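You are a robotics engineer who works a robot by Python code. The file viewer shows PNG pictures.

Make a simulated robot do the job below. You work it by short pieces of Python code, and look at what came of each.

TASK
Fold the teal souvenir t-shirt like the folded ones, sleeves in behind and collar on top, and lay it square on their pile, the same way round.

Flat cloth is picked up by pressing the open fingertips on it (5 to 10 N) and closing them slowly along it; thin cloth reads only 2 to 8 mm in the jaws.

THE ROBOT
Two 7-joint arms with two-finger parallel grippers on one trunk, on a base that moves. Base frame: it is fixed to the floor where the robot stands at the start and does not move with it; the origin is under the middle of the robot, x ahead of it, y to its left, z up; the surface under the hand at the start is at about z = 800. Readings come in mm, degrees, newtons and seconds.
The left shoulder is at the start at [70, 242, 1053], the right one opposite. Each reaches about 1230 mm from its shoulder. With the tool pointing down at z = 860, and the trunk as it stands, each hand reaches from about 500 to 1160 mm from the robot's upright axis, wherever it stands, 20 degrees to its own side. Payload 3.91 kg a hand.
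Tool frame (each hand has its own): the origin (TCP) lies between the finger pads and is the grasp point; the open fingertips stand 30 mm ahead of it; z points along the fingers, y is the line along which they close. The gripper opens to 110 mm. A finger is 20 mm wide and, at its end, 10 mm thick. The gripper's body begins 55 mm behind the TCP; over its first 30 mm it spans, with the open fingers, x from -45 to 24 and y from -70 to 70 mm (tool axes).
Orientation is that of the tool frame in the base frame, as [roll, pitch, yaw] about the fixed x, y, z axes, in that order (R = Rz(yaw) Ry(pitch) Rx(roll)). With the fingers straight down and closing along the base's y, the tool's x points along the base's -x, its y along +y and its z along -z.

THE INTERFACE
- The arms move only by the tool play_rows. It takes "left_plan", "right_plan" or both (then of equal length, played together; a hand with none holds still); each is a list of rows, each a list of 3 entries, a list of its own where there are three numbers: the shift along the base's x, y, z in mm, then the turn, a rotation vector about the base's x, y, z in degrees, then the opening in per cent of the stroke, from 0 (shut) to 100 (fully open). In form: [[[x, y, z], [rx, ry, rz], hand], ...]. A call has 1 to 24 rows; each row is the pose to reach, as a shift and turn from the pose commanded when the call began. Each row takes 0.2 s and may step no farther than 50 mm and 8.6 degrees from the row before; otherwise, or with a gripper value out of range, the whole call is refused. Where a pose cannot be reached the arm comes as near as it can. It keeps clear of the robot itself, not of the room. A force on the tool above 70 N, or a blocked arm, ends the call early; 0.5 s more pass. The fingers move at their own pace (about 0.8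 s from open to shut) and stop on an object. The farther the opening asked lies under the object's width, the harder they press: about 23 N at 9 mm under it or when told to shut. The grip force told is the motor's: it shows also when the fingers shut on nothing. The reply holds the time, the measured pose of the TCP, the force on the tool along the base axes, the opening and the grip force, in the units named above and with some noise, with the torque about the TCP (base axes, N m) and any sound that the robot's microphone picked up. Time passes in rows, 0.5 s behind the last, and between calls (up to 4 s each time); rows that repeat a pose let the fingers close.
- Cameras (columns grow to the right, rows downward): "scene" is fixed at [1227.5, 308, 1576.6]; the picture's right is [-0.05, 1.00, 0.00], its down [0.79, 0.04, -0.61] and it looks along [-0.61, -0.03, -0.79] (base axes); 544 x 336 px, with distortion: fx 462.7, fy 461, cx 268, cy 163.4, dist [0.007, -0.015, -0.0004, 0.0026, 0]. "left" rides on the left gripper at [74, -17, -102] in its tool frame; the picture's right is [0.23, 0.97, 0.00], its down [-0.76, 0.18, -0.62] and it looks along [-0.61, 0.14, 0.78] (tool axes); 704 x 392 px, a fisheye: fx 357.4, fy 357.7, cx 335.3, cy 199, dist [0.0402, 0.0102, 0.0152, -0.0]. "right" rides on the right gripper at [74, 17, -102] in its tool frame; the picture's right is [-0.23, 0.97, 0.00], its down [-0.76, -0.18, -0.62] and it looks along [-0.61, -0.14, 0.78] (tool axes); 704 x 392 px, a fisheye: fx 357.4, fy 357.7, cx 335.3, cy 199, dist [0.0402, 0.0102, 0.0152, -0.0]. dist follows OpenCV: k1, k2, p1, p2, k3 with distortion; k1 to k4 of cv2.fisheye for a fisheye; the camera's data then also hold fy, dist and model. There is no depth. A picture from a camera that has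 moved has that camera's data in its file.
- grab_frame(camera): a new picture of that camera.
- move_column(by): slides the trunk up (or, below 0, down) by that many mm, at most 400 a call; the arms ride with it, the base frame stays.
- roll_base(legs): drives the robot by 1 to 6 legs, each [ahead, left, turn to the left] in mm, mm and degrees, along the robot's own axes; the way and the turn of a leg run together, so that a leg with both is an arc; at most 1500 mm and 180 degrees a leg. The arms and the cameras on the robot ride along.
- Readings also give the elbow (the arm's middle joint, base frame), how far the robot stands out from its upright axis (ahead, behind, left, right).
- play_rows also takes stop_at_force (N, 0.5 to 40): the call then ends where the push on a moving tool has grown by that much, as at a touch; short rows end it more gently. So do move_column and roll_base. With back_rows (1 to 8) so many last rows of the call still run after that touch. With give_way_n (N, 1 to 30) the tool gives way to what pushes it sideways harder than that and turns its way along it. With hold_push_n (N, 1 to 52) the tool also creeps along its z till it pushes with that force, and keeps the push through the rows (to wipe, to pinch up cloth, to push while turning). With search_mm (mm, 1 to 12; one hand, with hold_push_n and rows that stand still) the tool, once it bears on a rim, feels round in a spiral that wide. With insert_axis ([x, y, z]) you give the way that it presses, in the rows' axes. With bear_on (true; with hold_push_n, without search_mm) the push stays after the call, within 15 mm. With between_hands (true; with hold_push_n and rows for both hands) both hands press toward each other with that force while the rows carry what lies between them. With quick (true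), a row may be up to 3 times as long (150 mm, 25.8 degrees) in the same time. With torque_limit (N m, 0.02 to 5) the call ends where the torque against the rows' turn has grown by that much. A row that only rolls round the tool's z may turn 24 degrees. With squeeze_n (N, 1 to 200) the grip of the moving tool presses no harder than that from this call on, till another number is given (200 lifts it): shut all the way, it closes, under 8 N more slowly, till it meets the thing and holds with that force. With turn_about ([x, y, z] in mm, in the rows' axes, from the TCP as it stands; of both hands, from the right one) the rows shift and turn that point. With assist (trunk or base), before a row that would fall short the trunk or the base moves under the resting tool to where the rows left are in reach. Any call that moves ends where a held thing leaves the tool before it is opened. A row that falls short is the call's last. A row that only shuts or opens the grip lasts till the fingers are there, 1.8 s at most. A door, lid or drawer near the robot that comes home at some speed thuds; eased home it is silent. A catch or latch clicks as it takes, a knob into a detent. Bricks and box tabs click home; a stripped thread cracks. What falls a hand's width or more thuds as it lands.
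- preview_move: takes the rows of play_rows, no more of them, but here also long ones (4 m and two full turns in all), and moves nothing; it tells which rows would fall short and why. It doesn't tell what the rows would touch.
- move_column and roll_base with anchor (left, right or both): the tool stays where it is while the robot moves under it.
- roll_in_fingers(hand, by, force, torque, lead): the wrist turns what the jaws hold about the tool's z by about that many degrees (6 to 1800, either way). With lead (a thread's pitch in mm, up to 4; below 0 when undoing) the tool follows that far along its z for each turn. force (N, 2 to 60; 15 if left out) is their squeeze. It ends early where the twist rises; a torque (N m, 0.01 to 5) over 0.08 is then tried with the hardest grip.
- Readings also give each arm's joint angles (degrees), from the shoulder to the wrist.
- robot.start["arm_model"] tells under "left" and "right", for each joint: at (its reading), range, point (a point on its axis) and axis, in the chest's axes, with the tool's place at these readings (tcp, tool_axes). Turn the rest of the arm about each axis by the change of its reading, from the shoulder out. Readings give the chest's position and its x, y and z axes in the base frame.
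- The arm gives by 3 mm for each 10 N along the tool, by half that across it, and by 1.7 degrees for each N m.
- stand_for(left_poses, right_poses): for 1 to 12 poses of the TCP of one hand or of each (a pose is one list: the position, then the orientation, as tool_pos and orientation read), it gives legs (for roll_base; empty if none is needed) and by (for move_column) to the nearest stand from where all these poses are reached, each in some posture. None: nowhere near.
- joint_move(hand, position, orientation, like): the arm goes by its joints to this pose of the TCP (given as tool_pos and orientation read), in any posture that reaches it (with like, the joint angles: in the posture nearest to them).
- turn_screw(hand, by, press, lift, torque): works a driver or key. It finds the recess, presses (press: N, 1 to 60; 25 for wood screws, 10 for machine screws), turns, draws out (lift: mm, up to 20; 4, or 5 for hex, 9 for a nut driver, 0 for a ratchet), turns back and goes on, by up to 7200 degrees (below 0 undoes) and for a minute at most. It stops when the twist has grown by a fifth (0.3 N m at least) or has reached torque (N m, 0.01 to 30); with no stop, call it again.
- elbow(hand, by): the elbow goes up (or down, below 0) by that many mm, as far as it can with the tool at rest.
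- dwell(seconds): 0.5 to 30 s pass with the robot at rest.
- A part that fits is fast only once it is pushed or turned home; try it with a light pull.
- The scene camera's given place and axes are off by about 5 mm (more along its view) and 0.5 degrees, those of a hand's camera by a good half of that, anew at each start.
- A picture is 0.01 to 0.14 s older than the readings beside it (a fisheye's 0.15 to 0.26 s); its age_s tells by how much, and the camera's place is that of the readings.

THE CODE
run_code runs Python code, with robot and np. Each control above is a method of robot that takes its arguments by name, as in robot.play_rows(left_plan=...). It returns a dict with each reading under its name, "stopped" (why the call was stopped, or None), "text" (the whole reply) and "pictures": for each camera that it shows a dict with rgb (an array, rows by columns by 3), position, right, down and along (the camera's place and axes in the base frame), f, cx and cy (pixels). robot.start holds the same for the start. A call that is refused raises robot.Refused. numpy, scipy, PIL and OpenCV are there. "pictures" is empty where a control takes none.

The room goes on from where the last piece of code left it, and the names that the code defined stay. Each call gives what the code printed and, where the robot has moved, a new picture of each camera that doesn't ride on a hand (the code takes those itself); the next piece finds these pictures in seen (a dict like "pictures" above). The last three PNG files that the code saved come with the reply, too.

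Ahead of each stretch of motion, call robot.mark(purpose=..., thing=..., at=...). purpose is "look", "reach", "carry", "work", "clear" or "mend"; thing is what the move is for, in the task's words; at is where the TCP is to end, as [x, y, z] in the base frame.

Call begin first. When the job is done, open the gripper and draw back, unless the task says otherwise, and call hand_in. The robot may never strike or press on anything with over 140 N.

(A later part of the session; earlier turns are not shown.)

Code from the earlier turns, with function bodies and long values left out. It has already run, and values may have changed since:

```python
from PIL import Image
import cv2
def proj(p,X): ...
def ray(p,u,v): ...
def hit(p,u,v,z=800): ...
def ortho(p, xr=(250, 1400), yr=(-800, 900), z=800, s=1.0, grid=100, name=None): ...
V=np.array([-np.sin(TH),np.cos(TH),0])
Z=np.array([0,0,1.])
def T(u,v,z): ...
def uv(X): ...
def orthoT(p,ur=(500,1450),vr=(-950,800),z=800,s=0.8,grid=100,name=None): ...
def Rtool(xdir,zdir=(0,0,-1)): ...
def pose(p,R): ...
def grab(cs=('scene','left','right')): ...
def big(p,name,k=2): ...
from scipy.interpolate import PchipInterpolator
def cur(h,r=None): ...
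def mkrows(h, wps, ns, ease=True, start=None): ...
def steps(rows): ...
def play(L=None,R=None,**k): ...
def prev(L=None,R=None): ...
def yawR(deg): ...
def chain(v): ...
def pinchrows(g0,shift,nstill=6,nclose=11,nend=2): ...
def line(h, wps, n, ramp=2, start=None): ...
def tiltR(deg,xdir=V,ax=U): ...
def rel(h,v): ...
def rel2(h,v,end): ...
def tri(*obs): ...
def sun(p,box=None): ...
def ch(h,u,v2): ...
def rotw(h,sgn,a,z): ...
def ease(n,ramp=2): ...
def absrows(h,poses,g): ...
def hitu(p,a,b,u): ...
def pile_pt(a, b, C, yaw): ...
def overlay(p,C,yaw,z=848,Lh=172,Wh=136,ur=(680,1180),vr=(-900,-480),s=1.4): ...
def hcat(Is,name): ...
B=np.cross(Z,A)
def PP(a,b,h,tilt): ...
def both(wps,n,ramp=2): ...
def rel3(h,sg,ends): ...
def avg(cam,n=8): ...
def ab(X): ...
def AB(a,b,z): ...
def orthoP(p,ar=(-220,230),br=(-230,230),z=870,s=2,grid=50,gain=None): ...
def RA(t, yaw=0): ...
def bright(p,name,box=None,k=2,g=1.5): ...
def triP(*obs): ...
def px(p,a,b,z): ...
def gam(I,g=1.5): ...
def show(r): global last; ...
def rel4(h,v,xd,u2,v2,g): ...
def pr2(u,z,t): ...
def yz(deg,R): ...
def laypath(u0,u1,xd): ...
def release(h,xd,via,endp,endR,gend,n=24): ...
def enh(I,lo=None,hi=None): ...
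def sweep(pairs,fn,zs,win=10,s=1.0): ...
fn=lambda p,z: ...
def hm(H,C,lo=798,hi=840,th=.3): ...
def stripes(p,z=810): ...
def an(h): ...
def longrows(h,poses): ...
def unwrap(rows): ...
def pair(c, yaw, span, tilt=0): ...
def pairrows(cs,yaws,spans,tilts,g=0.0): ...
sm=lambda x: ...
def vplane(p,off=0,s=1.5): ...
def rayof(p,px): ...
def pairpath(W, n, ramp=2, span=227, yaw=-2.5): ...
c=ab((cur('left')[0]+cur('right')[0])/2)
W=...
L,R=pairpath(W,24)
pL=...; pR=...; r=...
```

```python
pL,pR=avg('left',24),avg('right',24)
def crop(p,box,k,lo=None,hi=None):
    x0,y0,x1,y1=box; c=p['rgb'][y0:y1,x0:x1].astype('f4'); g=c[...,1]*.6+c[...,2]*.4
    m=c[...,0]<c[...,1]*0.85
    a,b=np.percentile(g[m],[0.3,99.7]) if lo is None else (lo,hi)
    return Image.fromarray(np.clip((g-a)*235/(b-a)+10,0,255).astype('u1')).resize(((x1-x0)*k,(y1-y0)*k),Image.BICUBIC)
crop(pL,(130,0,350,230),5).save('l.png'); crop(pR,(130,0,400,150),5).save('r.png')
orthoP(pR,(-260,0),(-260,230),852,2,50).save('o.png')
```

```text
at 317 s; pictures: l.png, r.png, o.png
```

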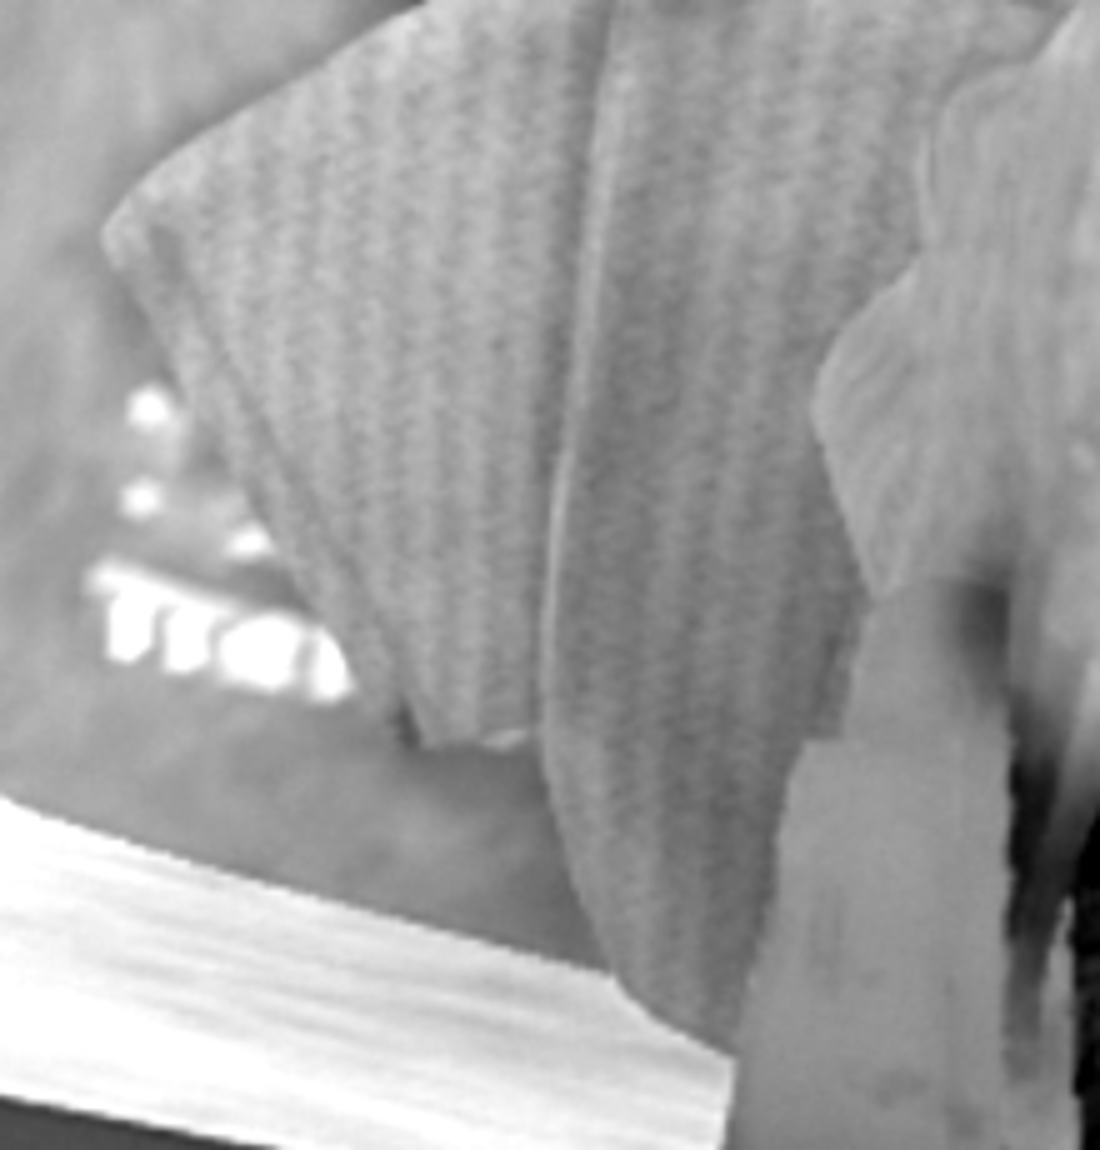

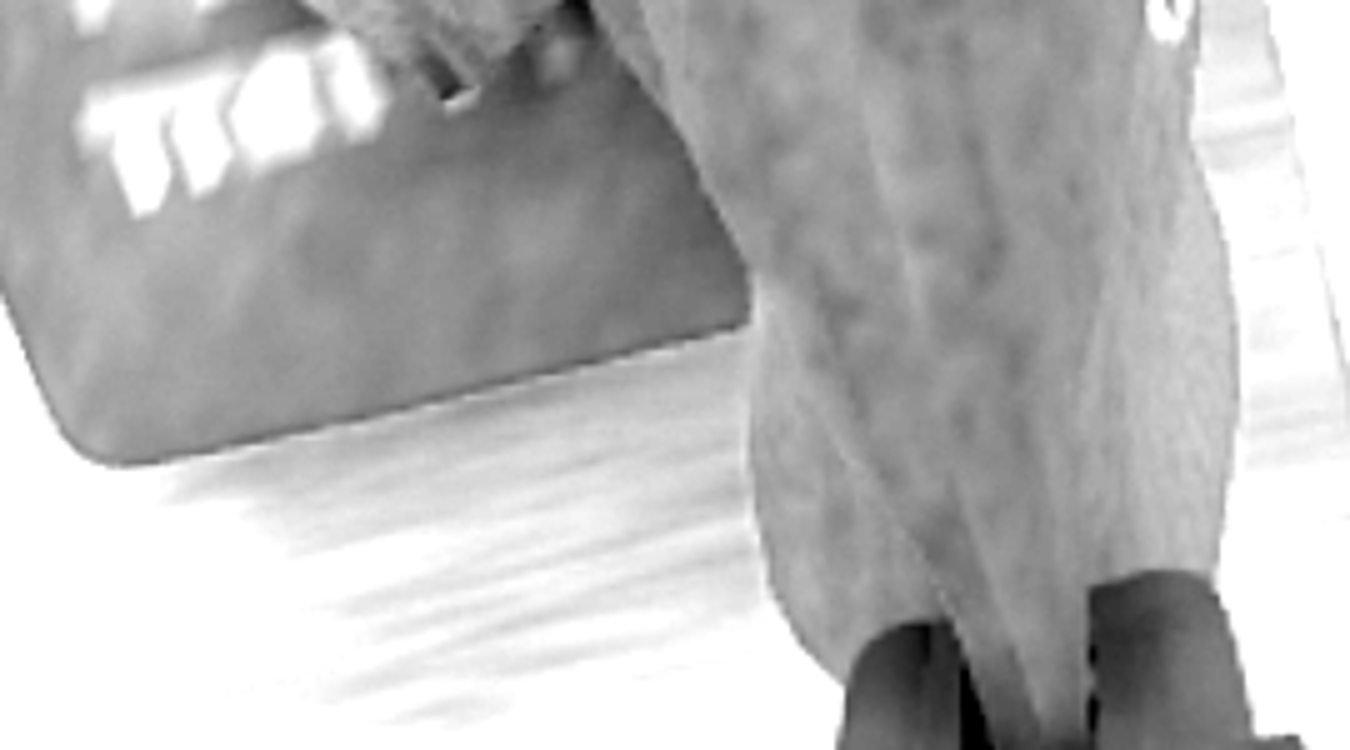

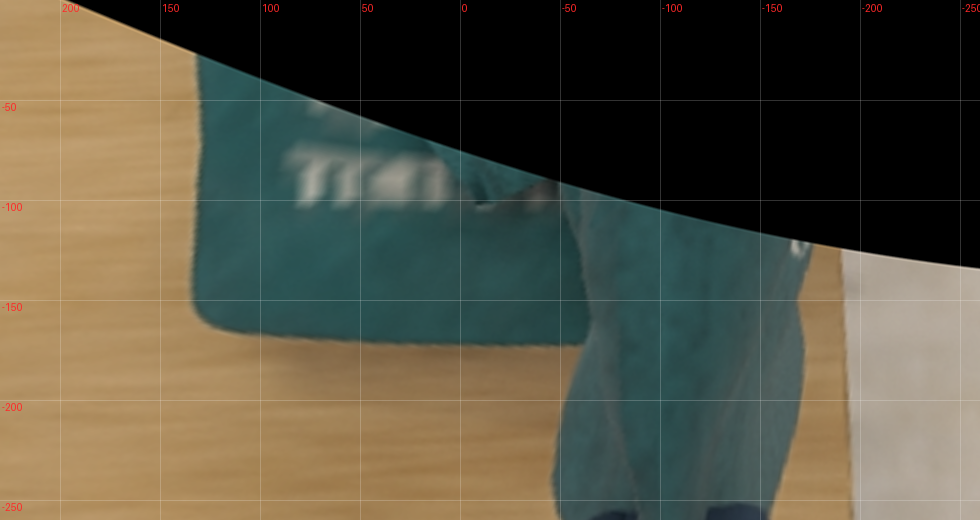

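```python
W=[(-28,-167,1142,-6),(-28,-108,1128,4),(-28,-32,1071,16),(-28,39,1004,28),(-28,92,950,34),(-28,114,920,35),(-28,122,908,35)]
L,R=pairpath(W,24); prev(L,R)
robot.mark(purpose='carry',thing='teal souvenir t-shirt',at=AB(85,122,908).round(0).tolist())
if 'every row' in robot.preview_move(left_plan=L,right_plan=R)['text']:
    r=play(L,R)
    pL,pR=avg('left',8),avg('right',8)
    Image.fromarray(np.vstack([np.clip(255*(p['rgb']/255.)**0.75,0,255).astype('u1') for p in (pL,pR)])).resize((1408,1568),Image.BICUBIC).save('h.png')
    Image.fromarray(np.hstack([np.array(orthoP(p,(-260,200),(-230,230),876,2,50)) for p in (pL,pR)])).save('o.png')
```

```text
L steps (17.9, 2.9) 24
R steps (17.9, 2.9) 24
every row is in reach
stopped: None clock 323.3
left uvz [1014.6 -574.7  908.3] ori [145.2, 0.2, 8.6] F [ 0.5 -0.3 -0.5] w 7.8 gf 5.9 elb [ 740.1  -56.8 1170. ] q [71.2, 36.4, -90.2, 94.7, 95.8, -51.5, -131.1]
right uvz [ 787.6 -564.4  908. ] ori [144.8, -0.1, 8.6] F [-0.7  0.1 -0.7] w 8.1 gf 5.7 elb [ 826.4 -897.6 1303. ] q [90.3, 10.1, -118.7, 109.7, -93.1, 97.4, 102.1]
at 324 s; pictures: scene, h.png, o.png
```

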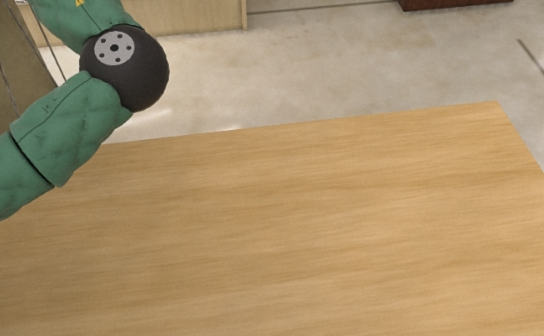

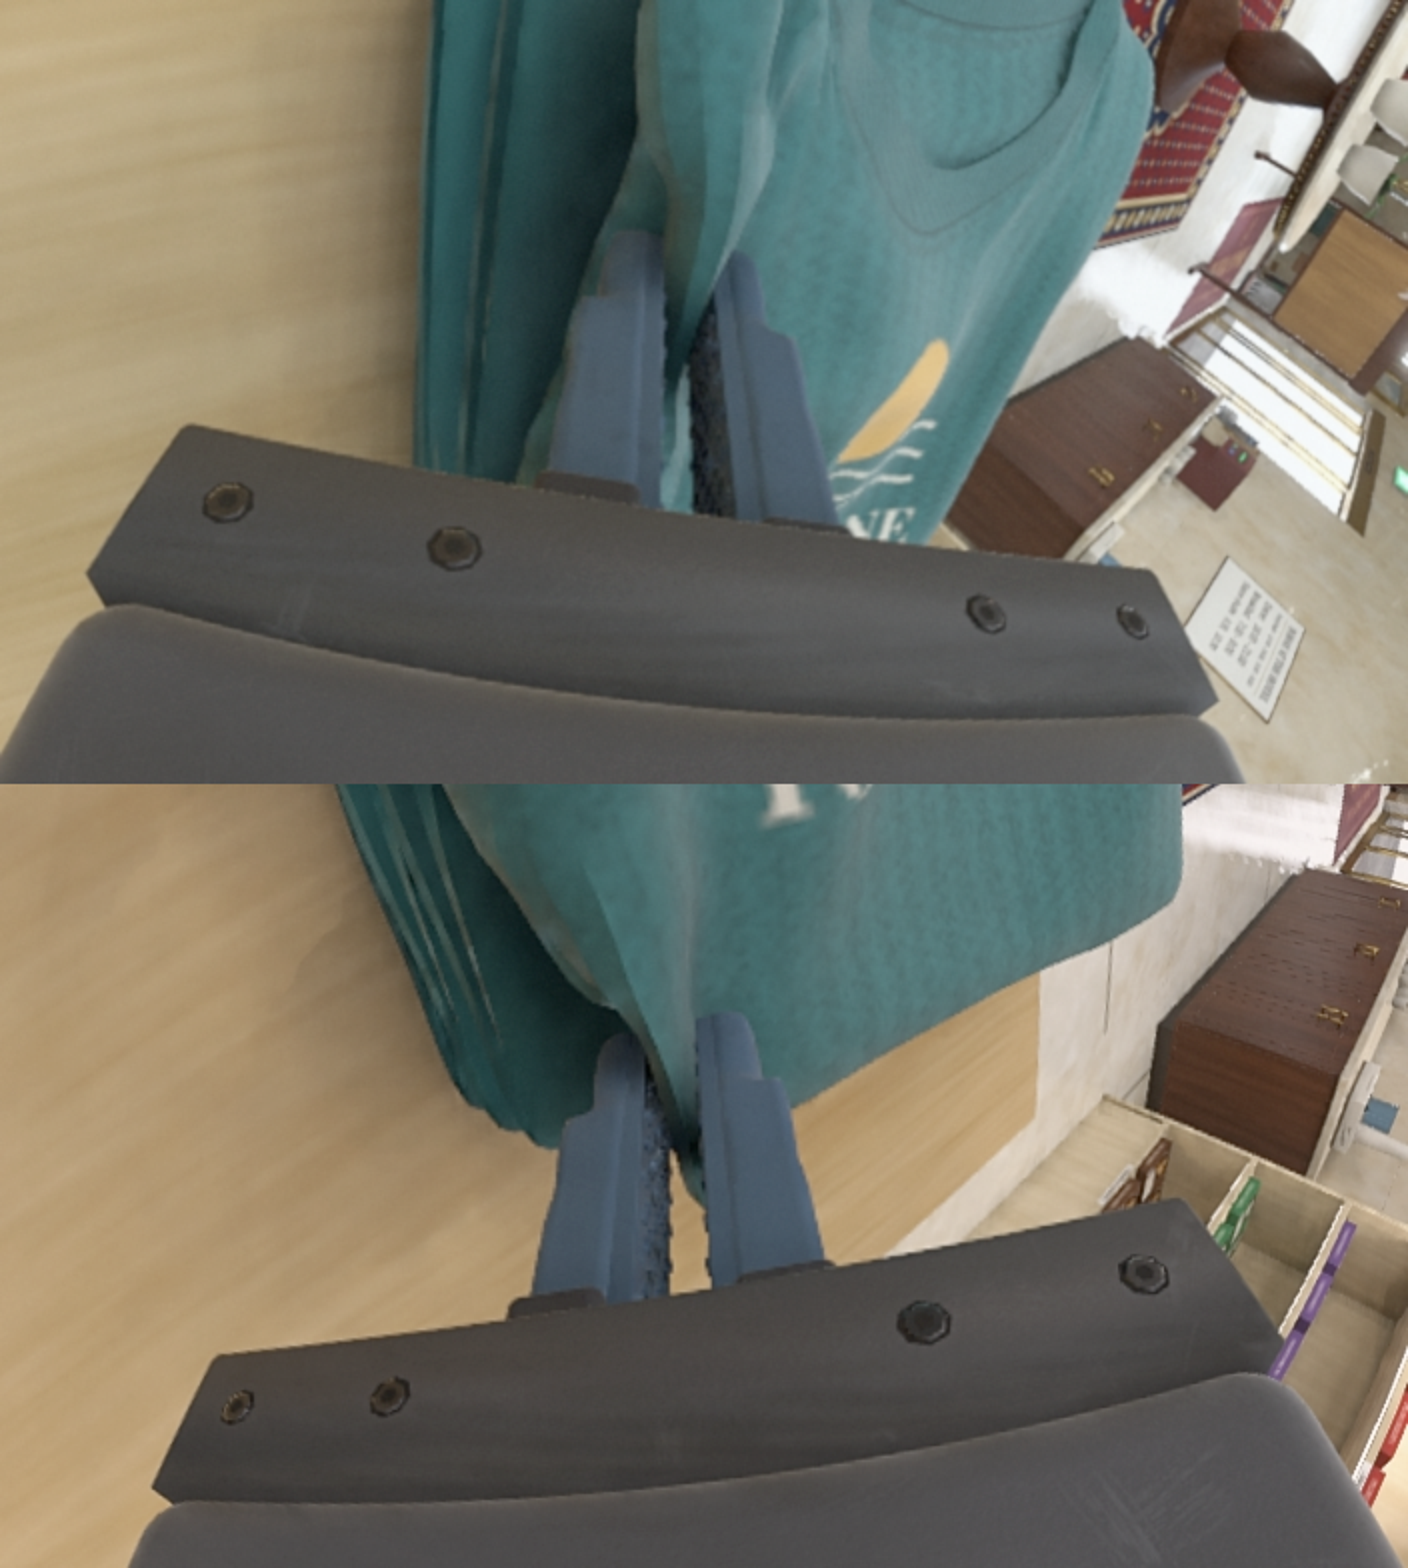

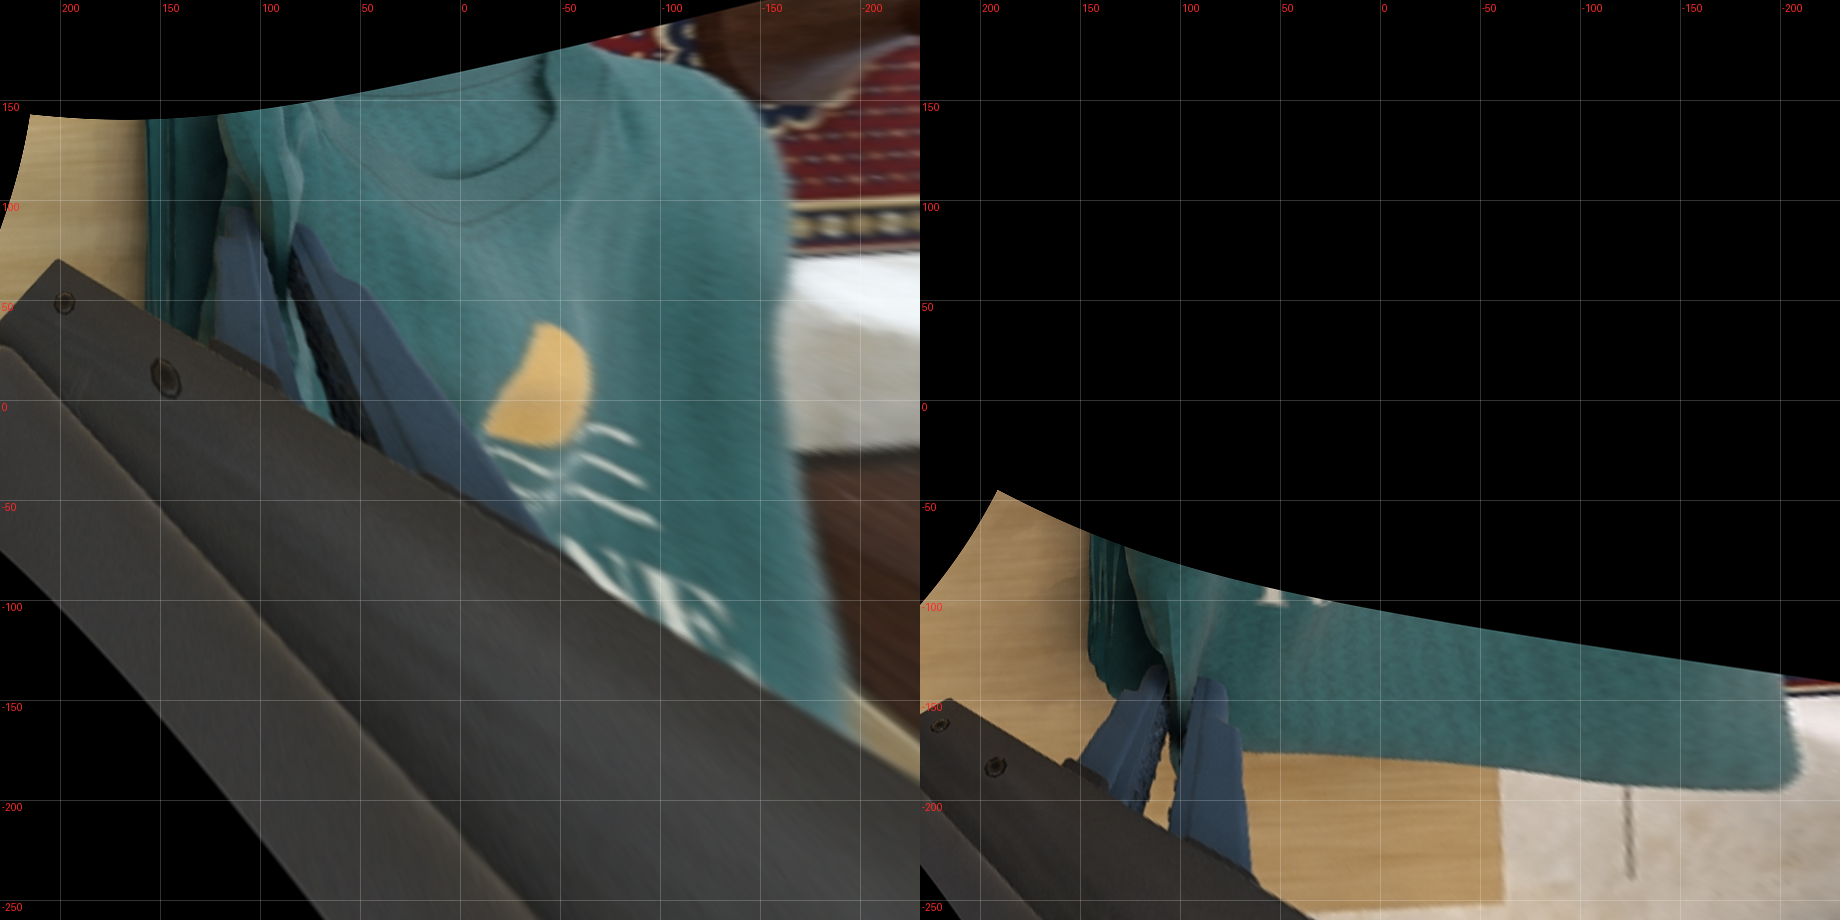

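```python
def relP(h,endp,gend):
    p0,R0=cur(h); Rt=lambda t: pair(p0,-2.5,0,t)[0][1]
    return mkrows(h,[(p0,R0,22),(p0+26*B+24*Z,Rt(31),24),(p0+40*B+75*Z,Rt(18),30),(endp,Rt(0),gend)],[3,3,3,12])
L=relP('left',AB(175,40,1175),100); R=relP('right',AB(-110,90,1150),100)
prev(L,R)
robot.mark(purpose='clear',thing='teal souvenir t-shirt',at=AB(175,40,1175).round(0).tolist())
if 'every row' in robot.preview_move(left_plan=L,right_plan=R)['text']:
    r=play(L,R)
    pL,pR=avg('left',16),avg('right',16)
    Image.fromarray(np.vstack([np.clip(255*(p['rgb']/255.)**0.75,0,255).astype('u1') for p in (pL,pR)])).resize((1408,1568),Image.BICUBIC).save('h.png')
    Image.fromarray(np.hstack([np.array(orthoP(p,(-240,230),(-230,230),880,2,50)) for p in (pL,pR)])).save('o.png')
```

```text
L steps (28.9, 4.3) 21
R steps (19.4, 4.3) 21
every row is in reach
stopped: None clock 329.3
left uvz [1100.1 -662.1 1174.1] ori [179.7, -0.1, 8.9] F [ 0.4 -0.5 -0.5] w 109.7 gf 0.1 elb [ 828.4 -228.3 1377. ] q [96.6, 16.9, -93.9, 79.3, 96.1, -88.5, -118.8]
right uvz [ 818.2 -599.1 1150. ] ori [-179.9, 0.0, 8.7] F [-0.  -0.7 -0.2] w 110.0 gf 0.1 elb [  753.  -1093.1  1391. ] q [99.2, 32.6, -96.4, 123.1, -84.9, 84.5, 91.0]
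at 329 s; pictures: scene, h.png, o.png
```

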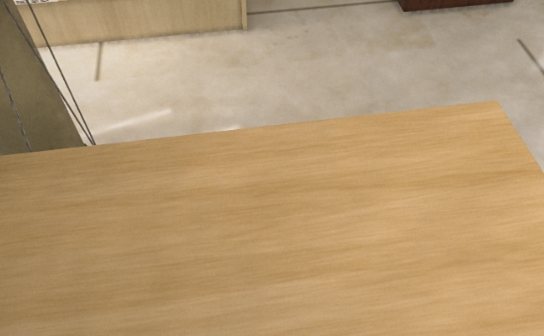

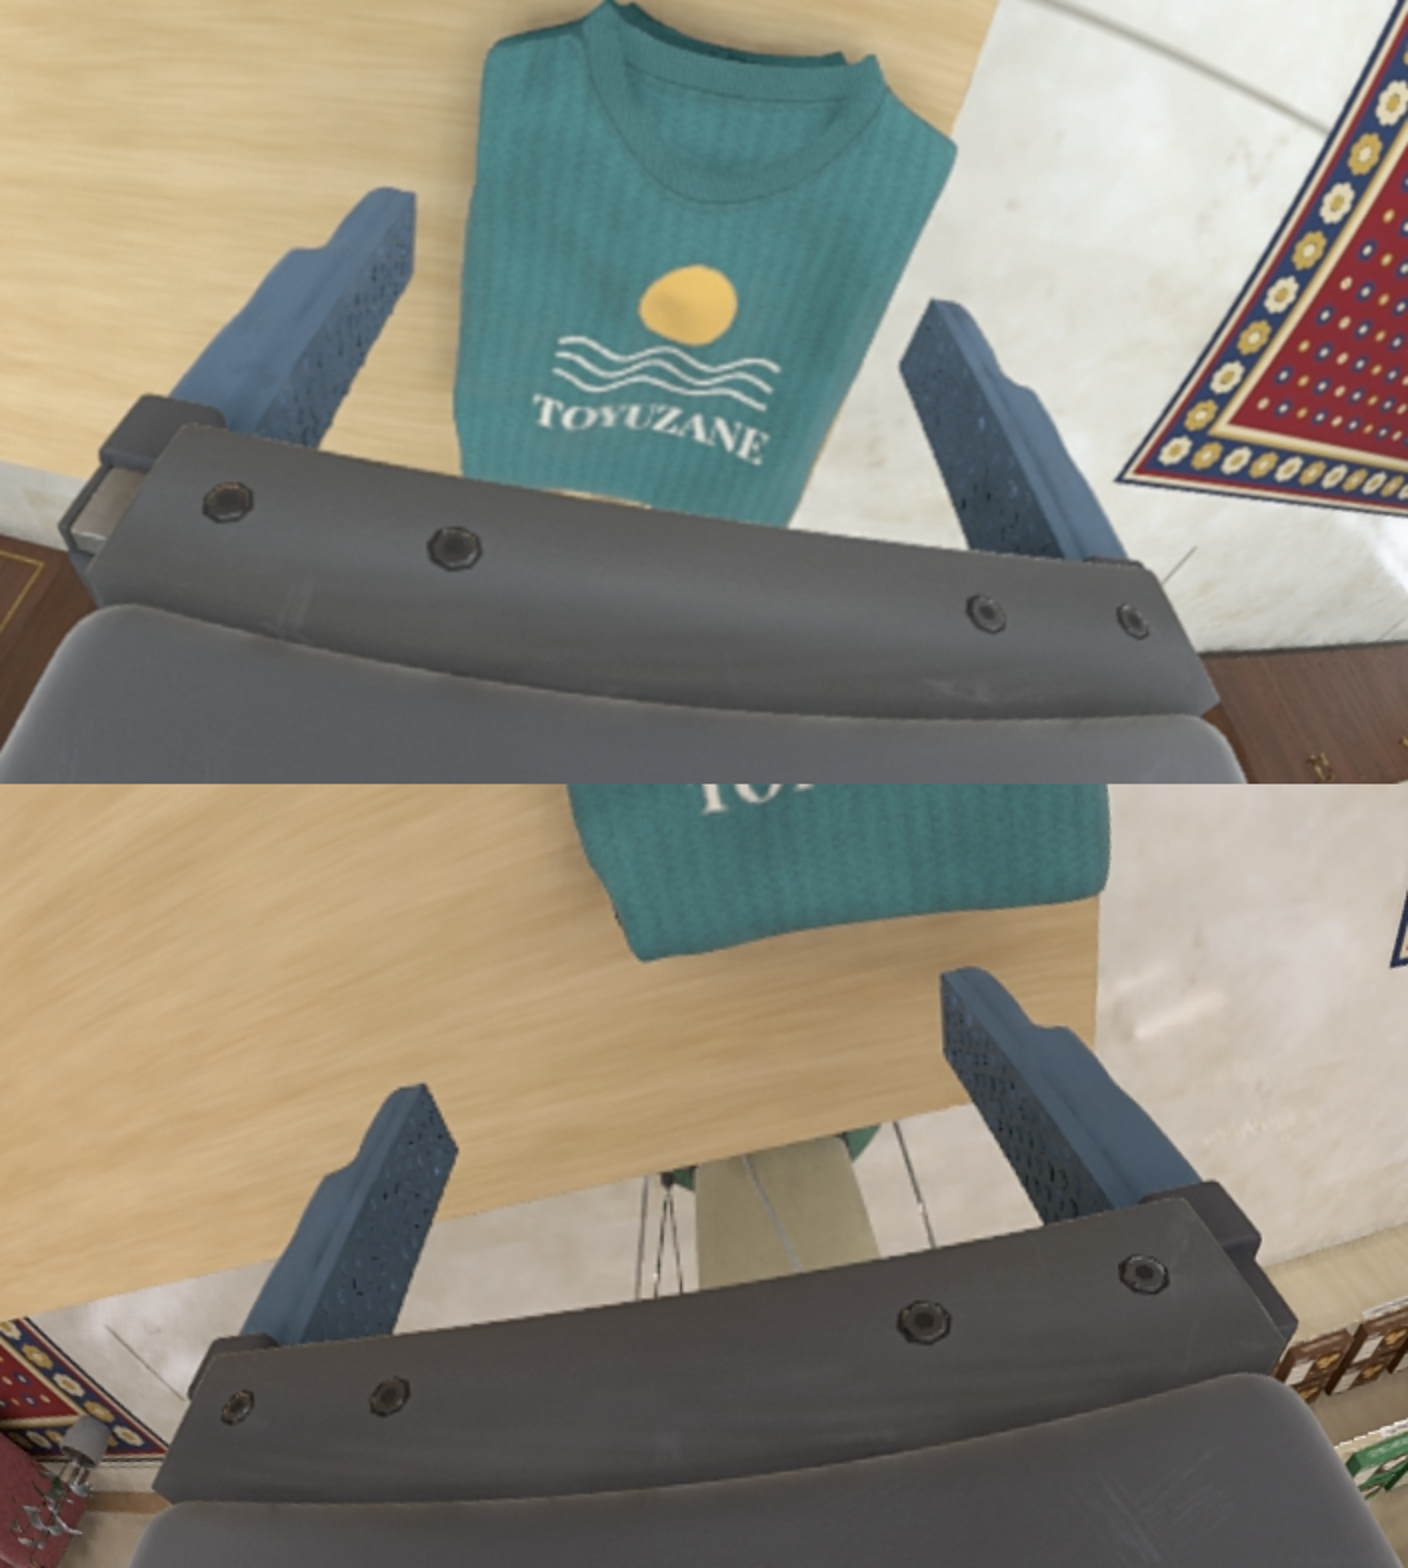

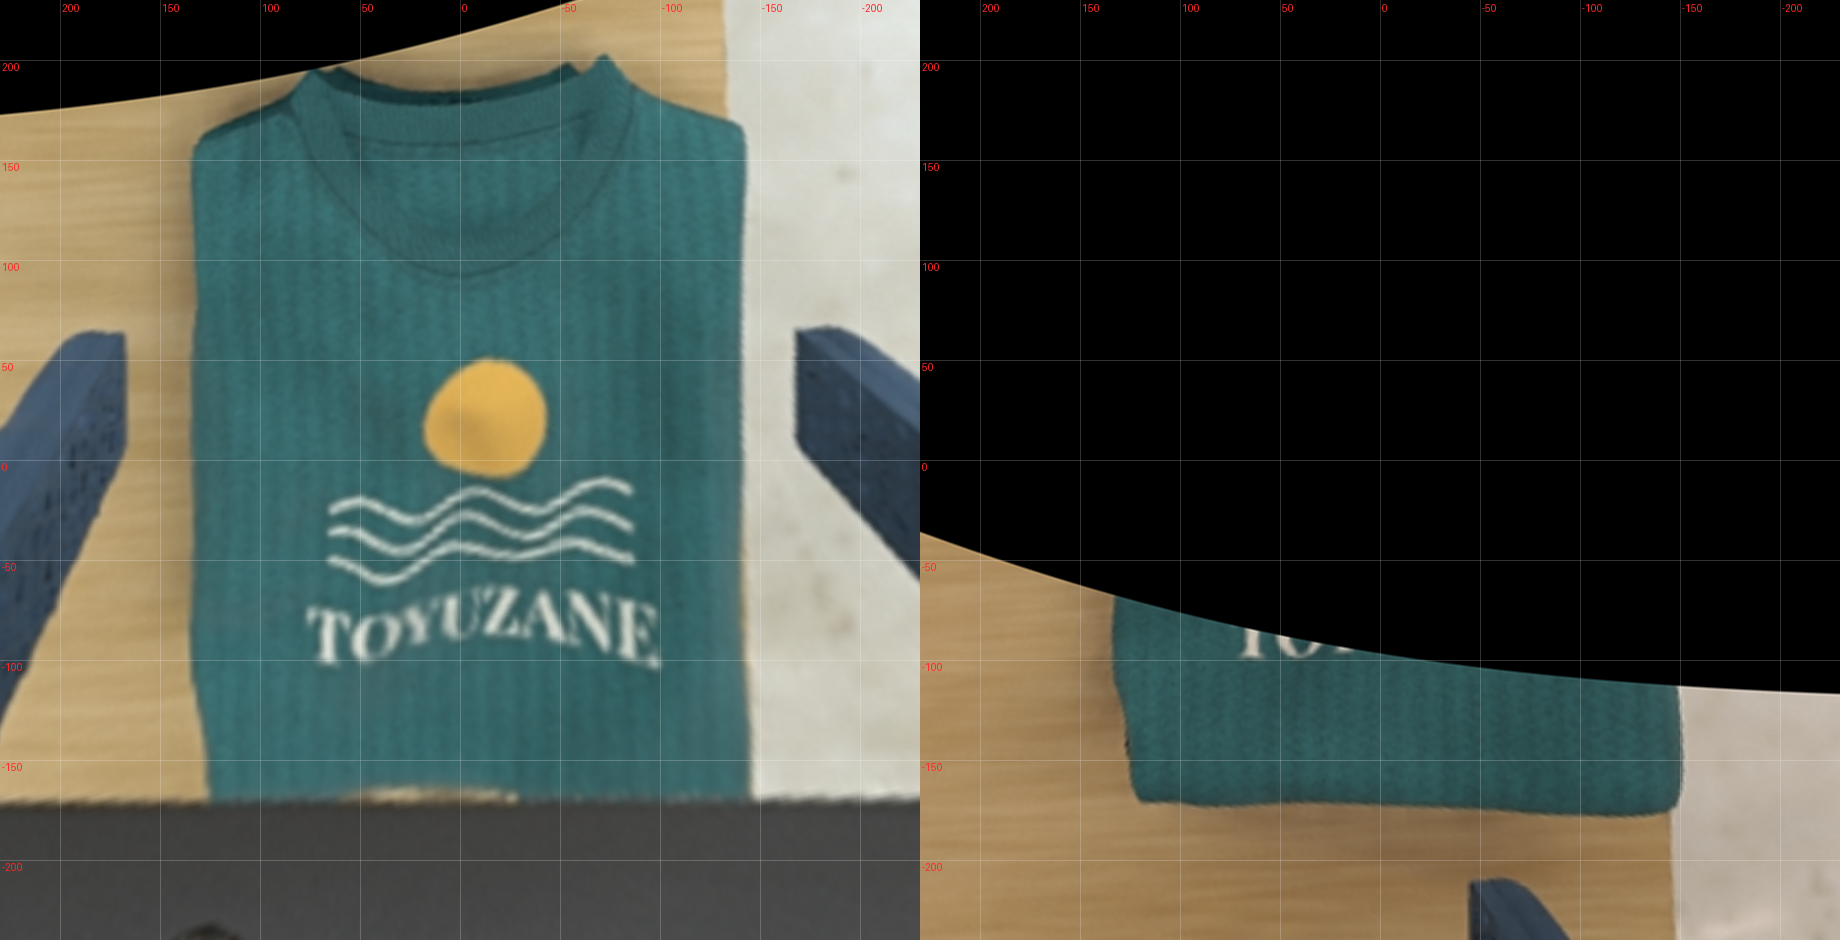

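```python
p2,q2=avg('left',16),avg('right',16)
I1=np.array(orthoP(pL,(-170,215),(-200,200),880,2,0)).astype('f4'); I2=np.array(orthoP(p2,(-170,215),(-200,200),880,2,0)).astype('f4')
print('shift between pictures (mm)',np.array(cv2.phaseCorrelate(I1[...,0],I2[...,0])[0])/2,'mean diff',np.abs(I1-I2).mean().round(2))
m=(I2[...,0]<I2[...,1]*0.8)&(I2[...,1]>50)&(I2[...,2]<I2[...,1]*1.15)
bs=np.arange(200,-200,-.5); As=np.arange(215,-170,-.5); rows=[]
for a in (140,100,50,0,-50,-100,-150):
    k=np.where(m[np.argmin(abs(As-a))]&(abs(bs)<160))[0]; rows.append((a,bs[k[0]],bs[k[-1]])); print(a,'left',bs[k[0]],'right',bs[k[-1]],'width',bs[k[0]]-bs[k[-1]])
rows=np.array(rows); mid=rows[:,1:].mean(1); print('centre b',mid.mean().round(1),'turn deg',np.degrees(np.arctan(np.polyfit(rows[:,0],mid,1)[0])).round(1))
Image.fromarray(np.clip(255*(p2['rgb'][0:280,190:520]/255.)**0.8,0,255).astype('u1')).resize((1320,1120),Image.BICUBIC).save('l.png')
```

```text
shift between pictures (mm) [-0.00635163  0.00070578] mean diff 2.33
140 left 133.5 right -142.0 width 275.5
100 left 132.0 right -139.5 width 271.5
50 left 133.0 right -139.0 width 272.0
0 left 132.5 right -140.0 width 272.5
-50 left 132.5 right -138.0 width 270.5
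-100 left 133.5 right -139.0 width 272.5
-150 left 125.5 right -143.0 width 268.5
centre b -4.1 turn deg 0.5
at 329 s; pictures: l.png
```

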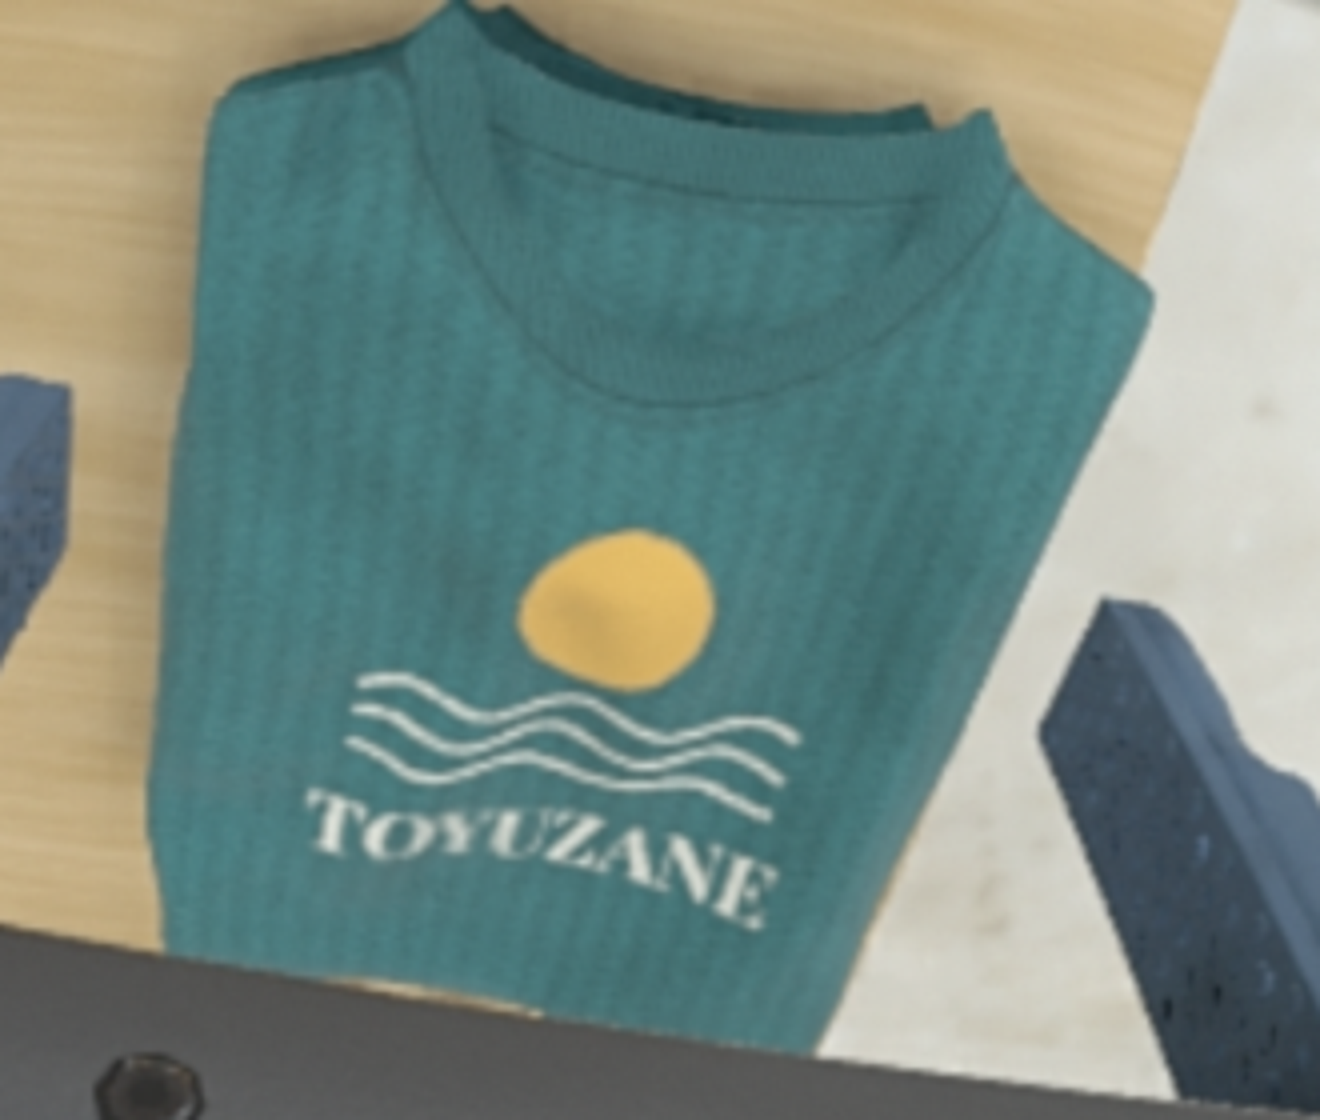

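Request:
hand_in()

```text
Handed in.
```

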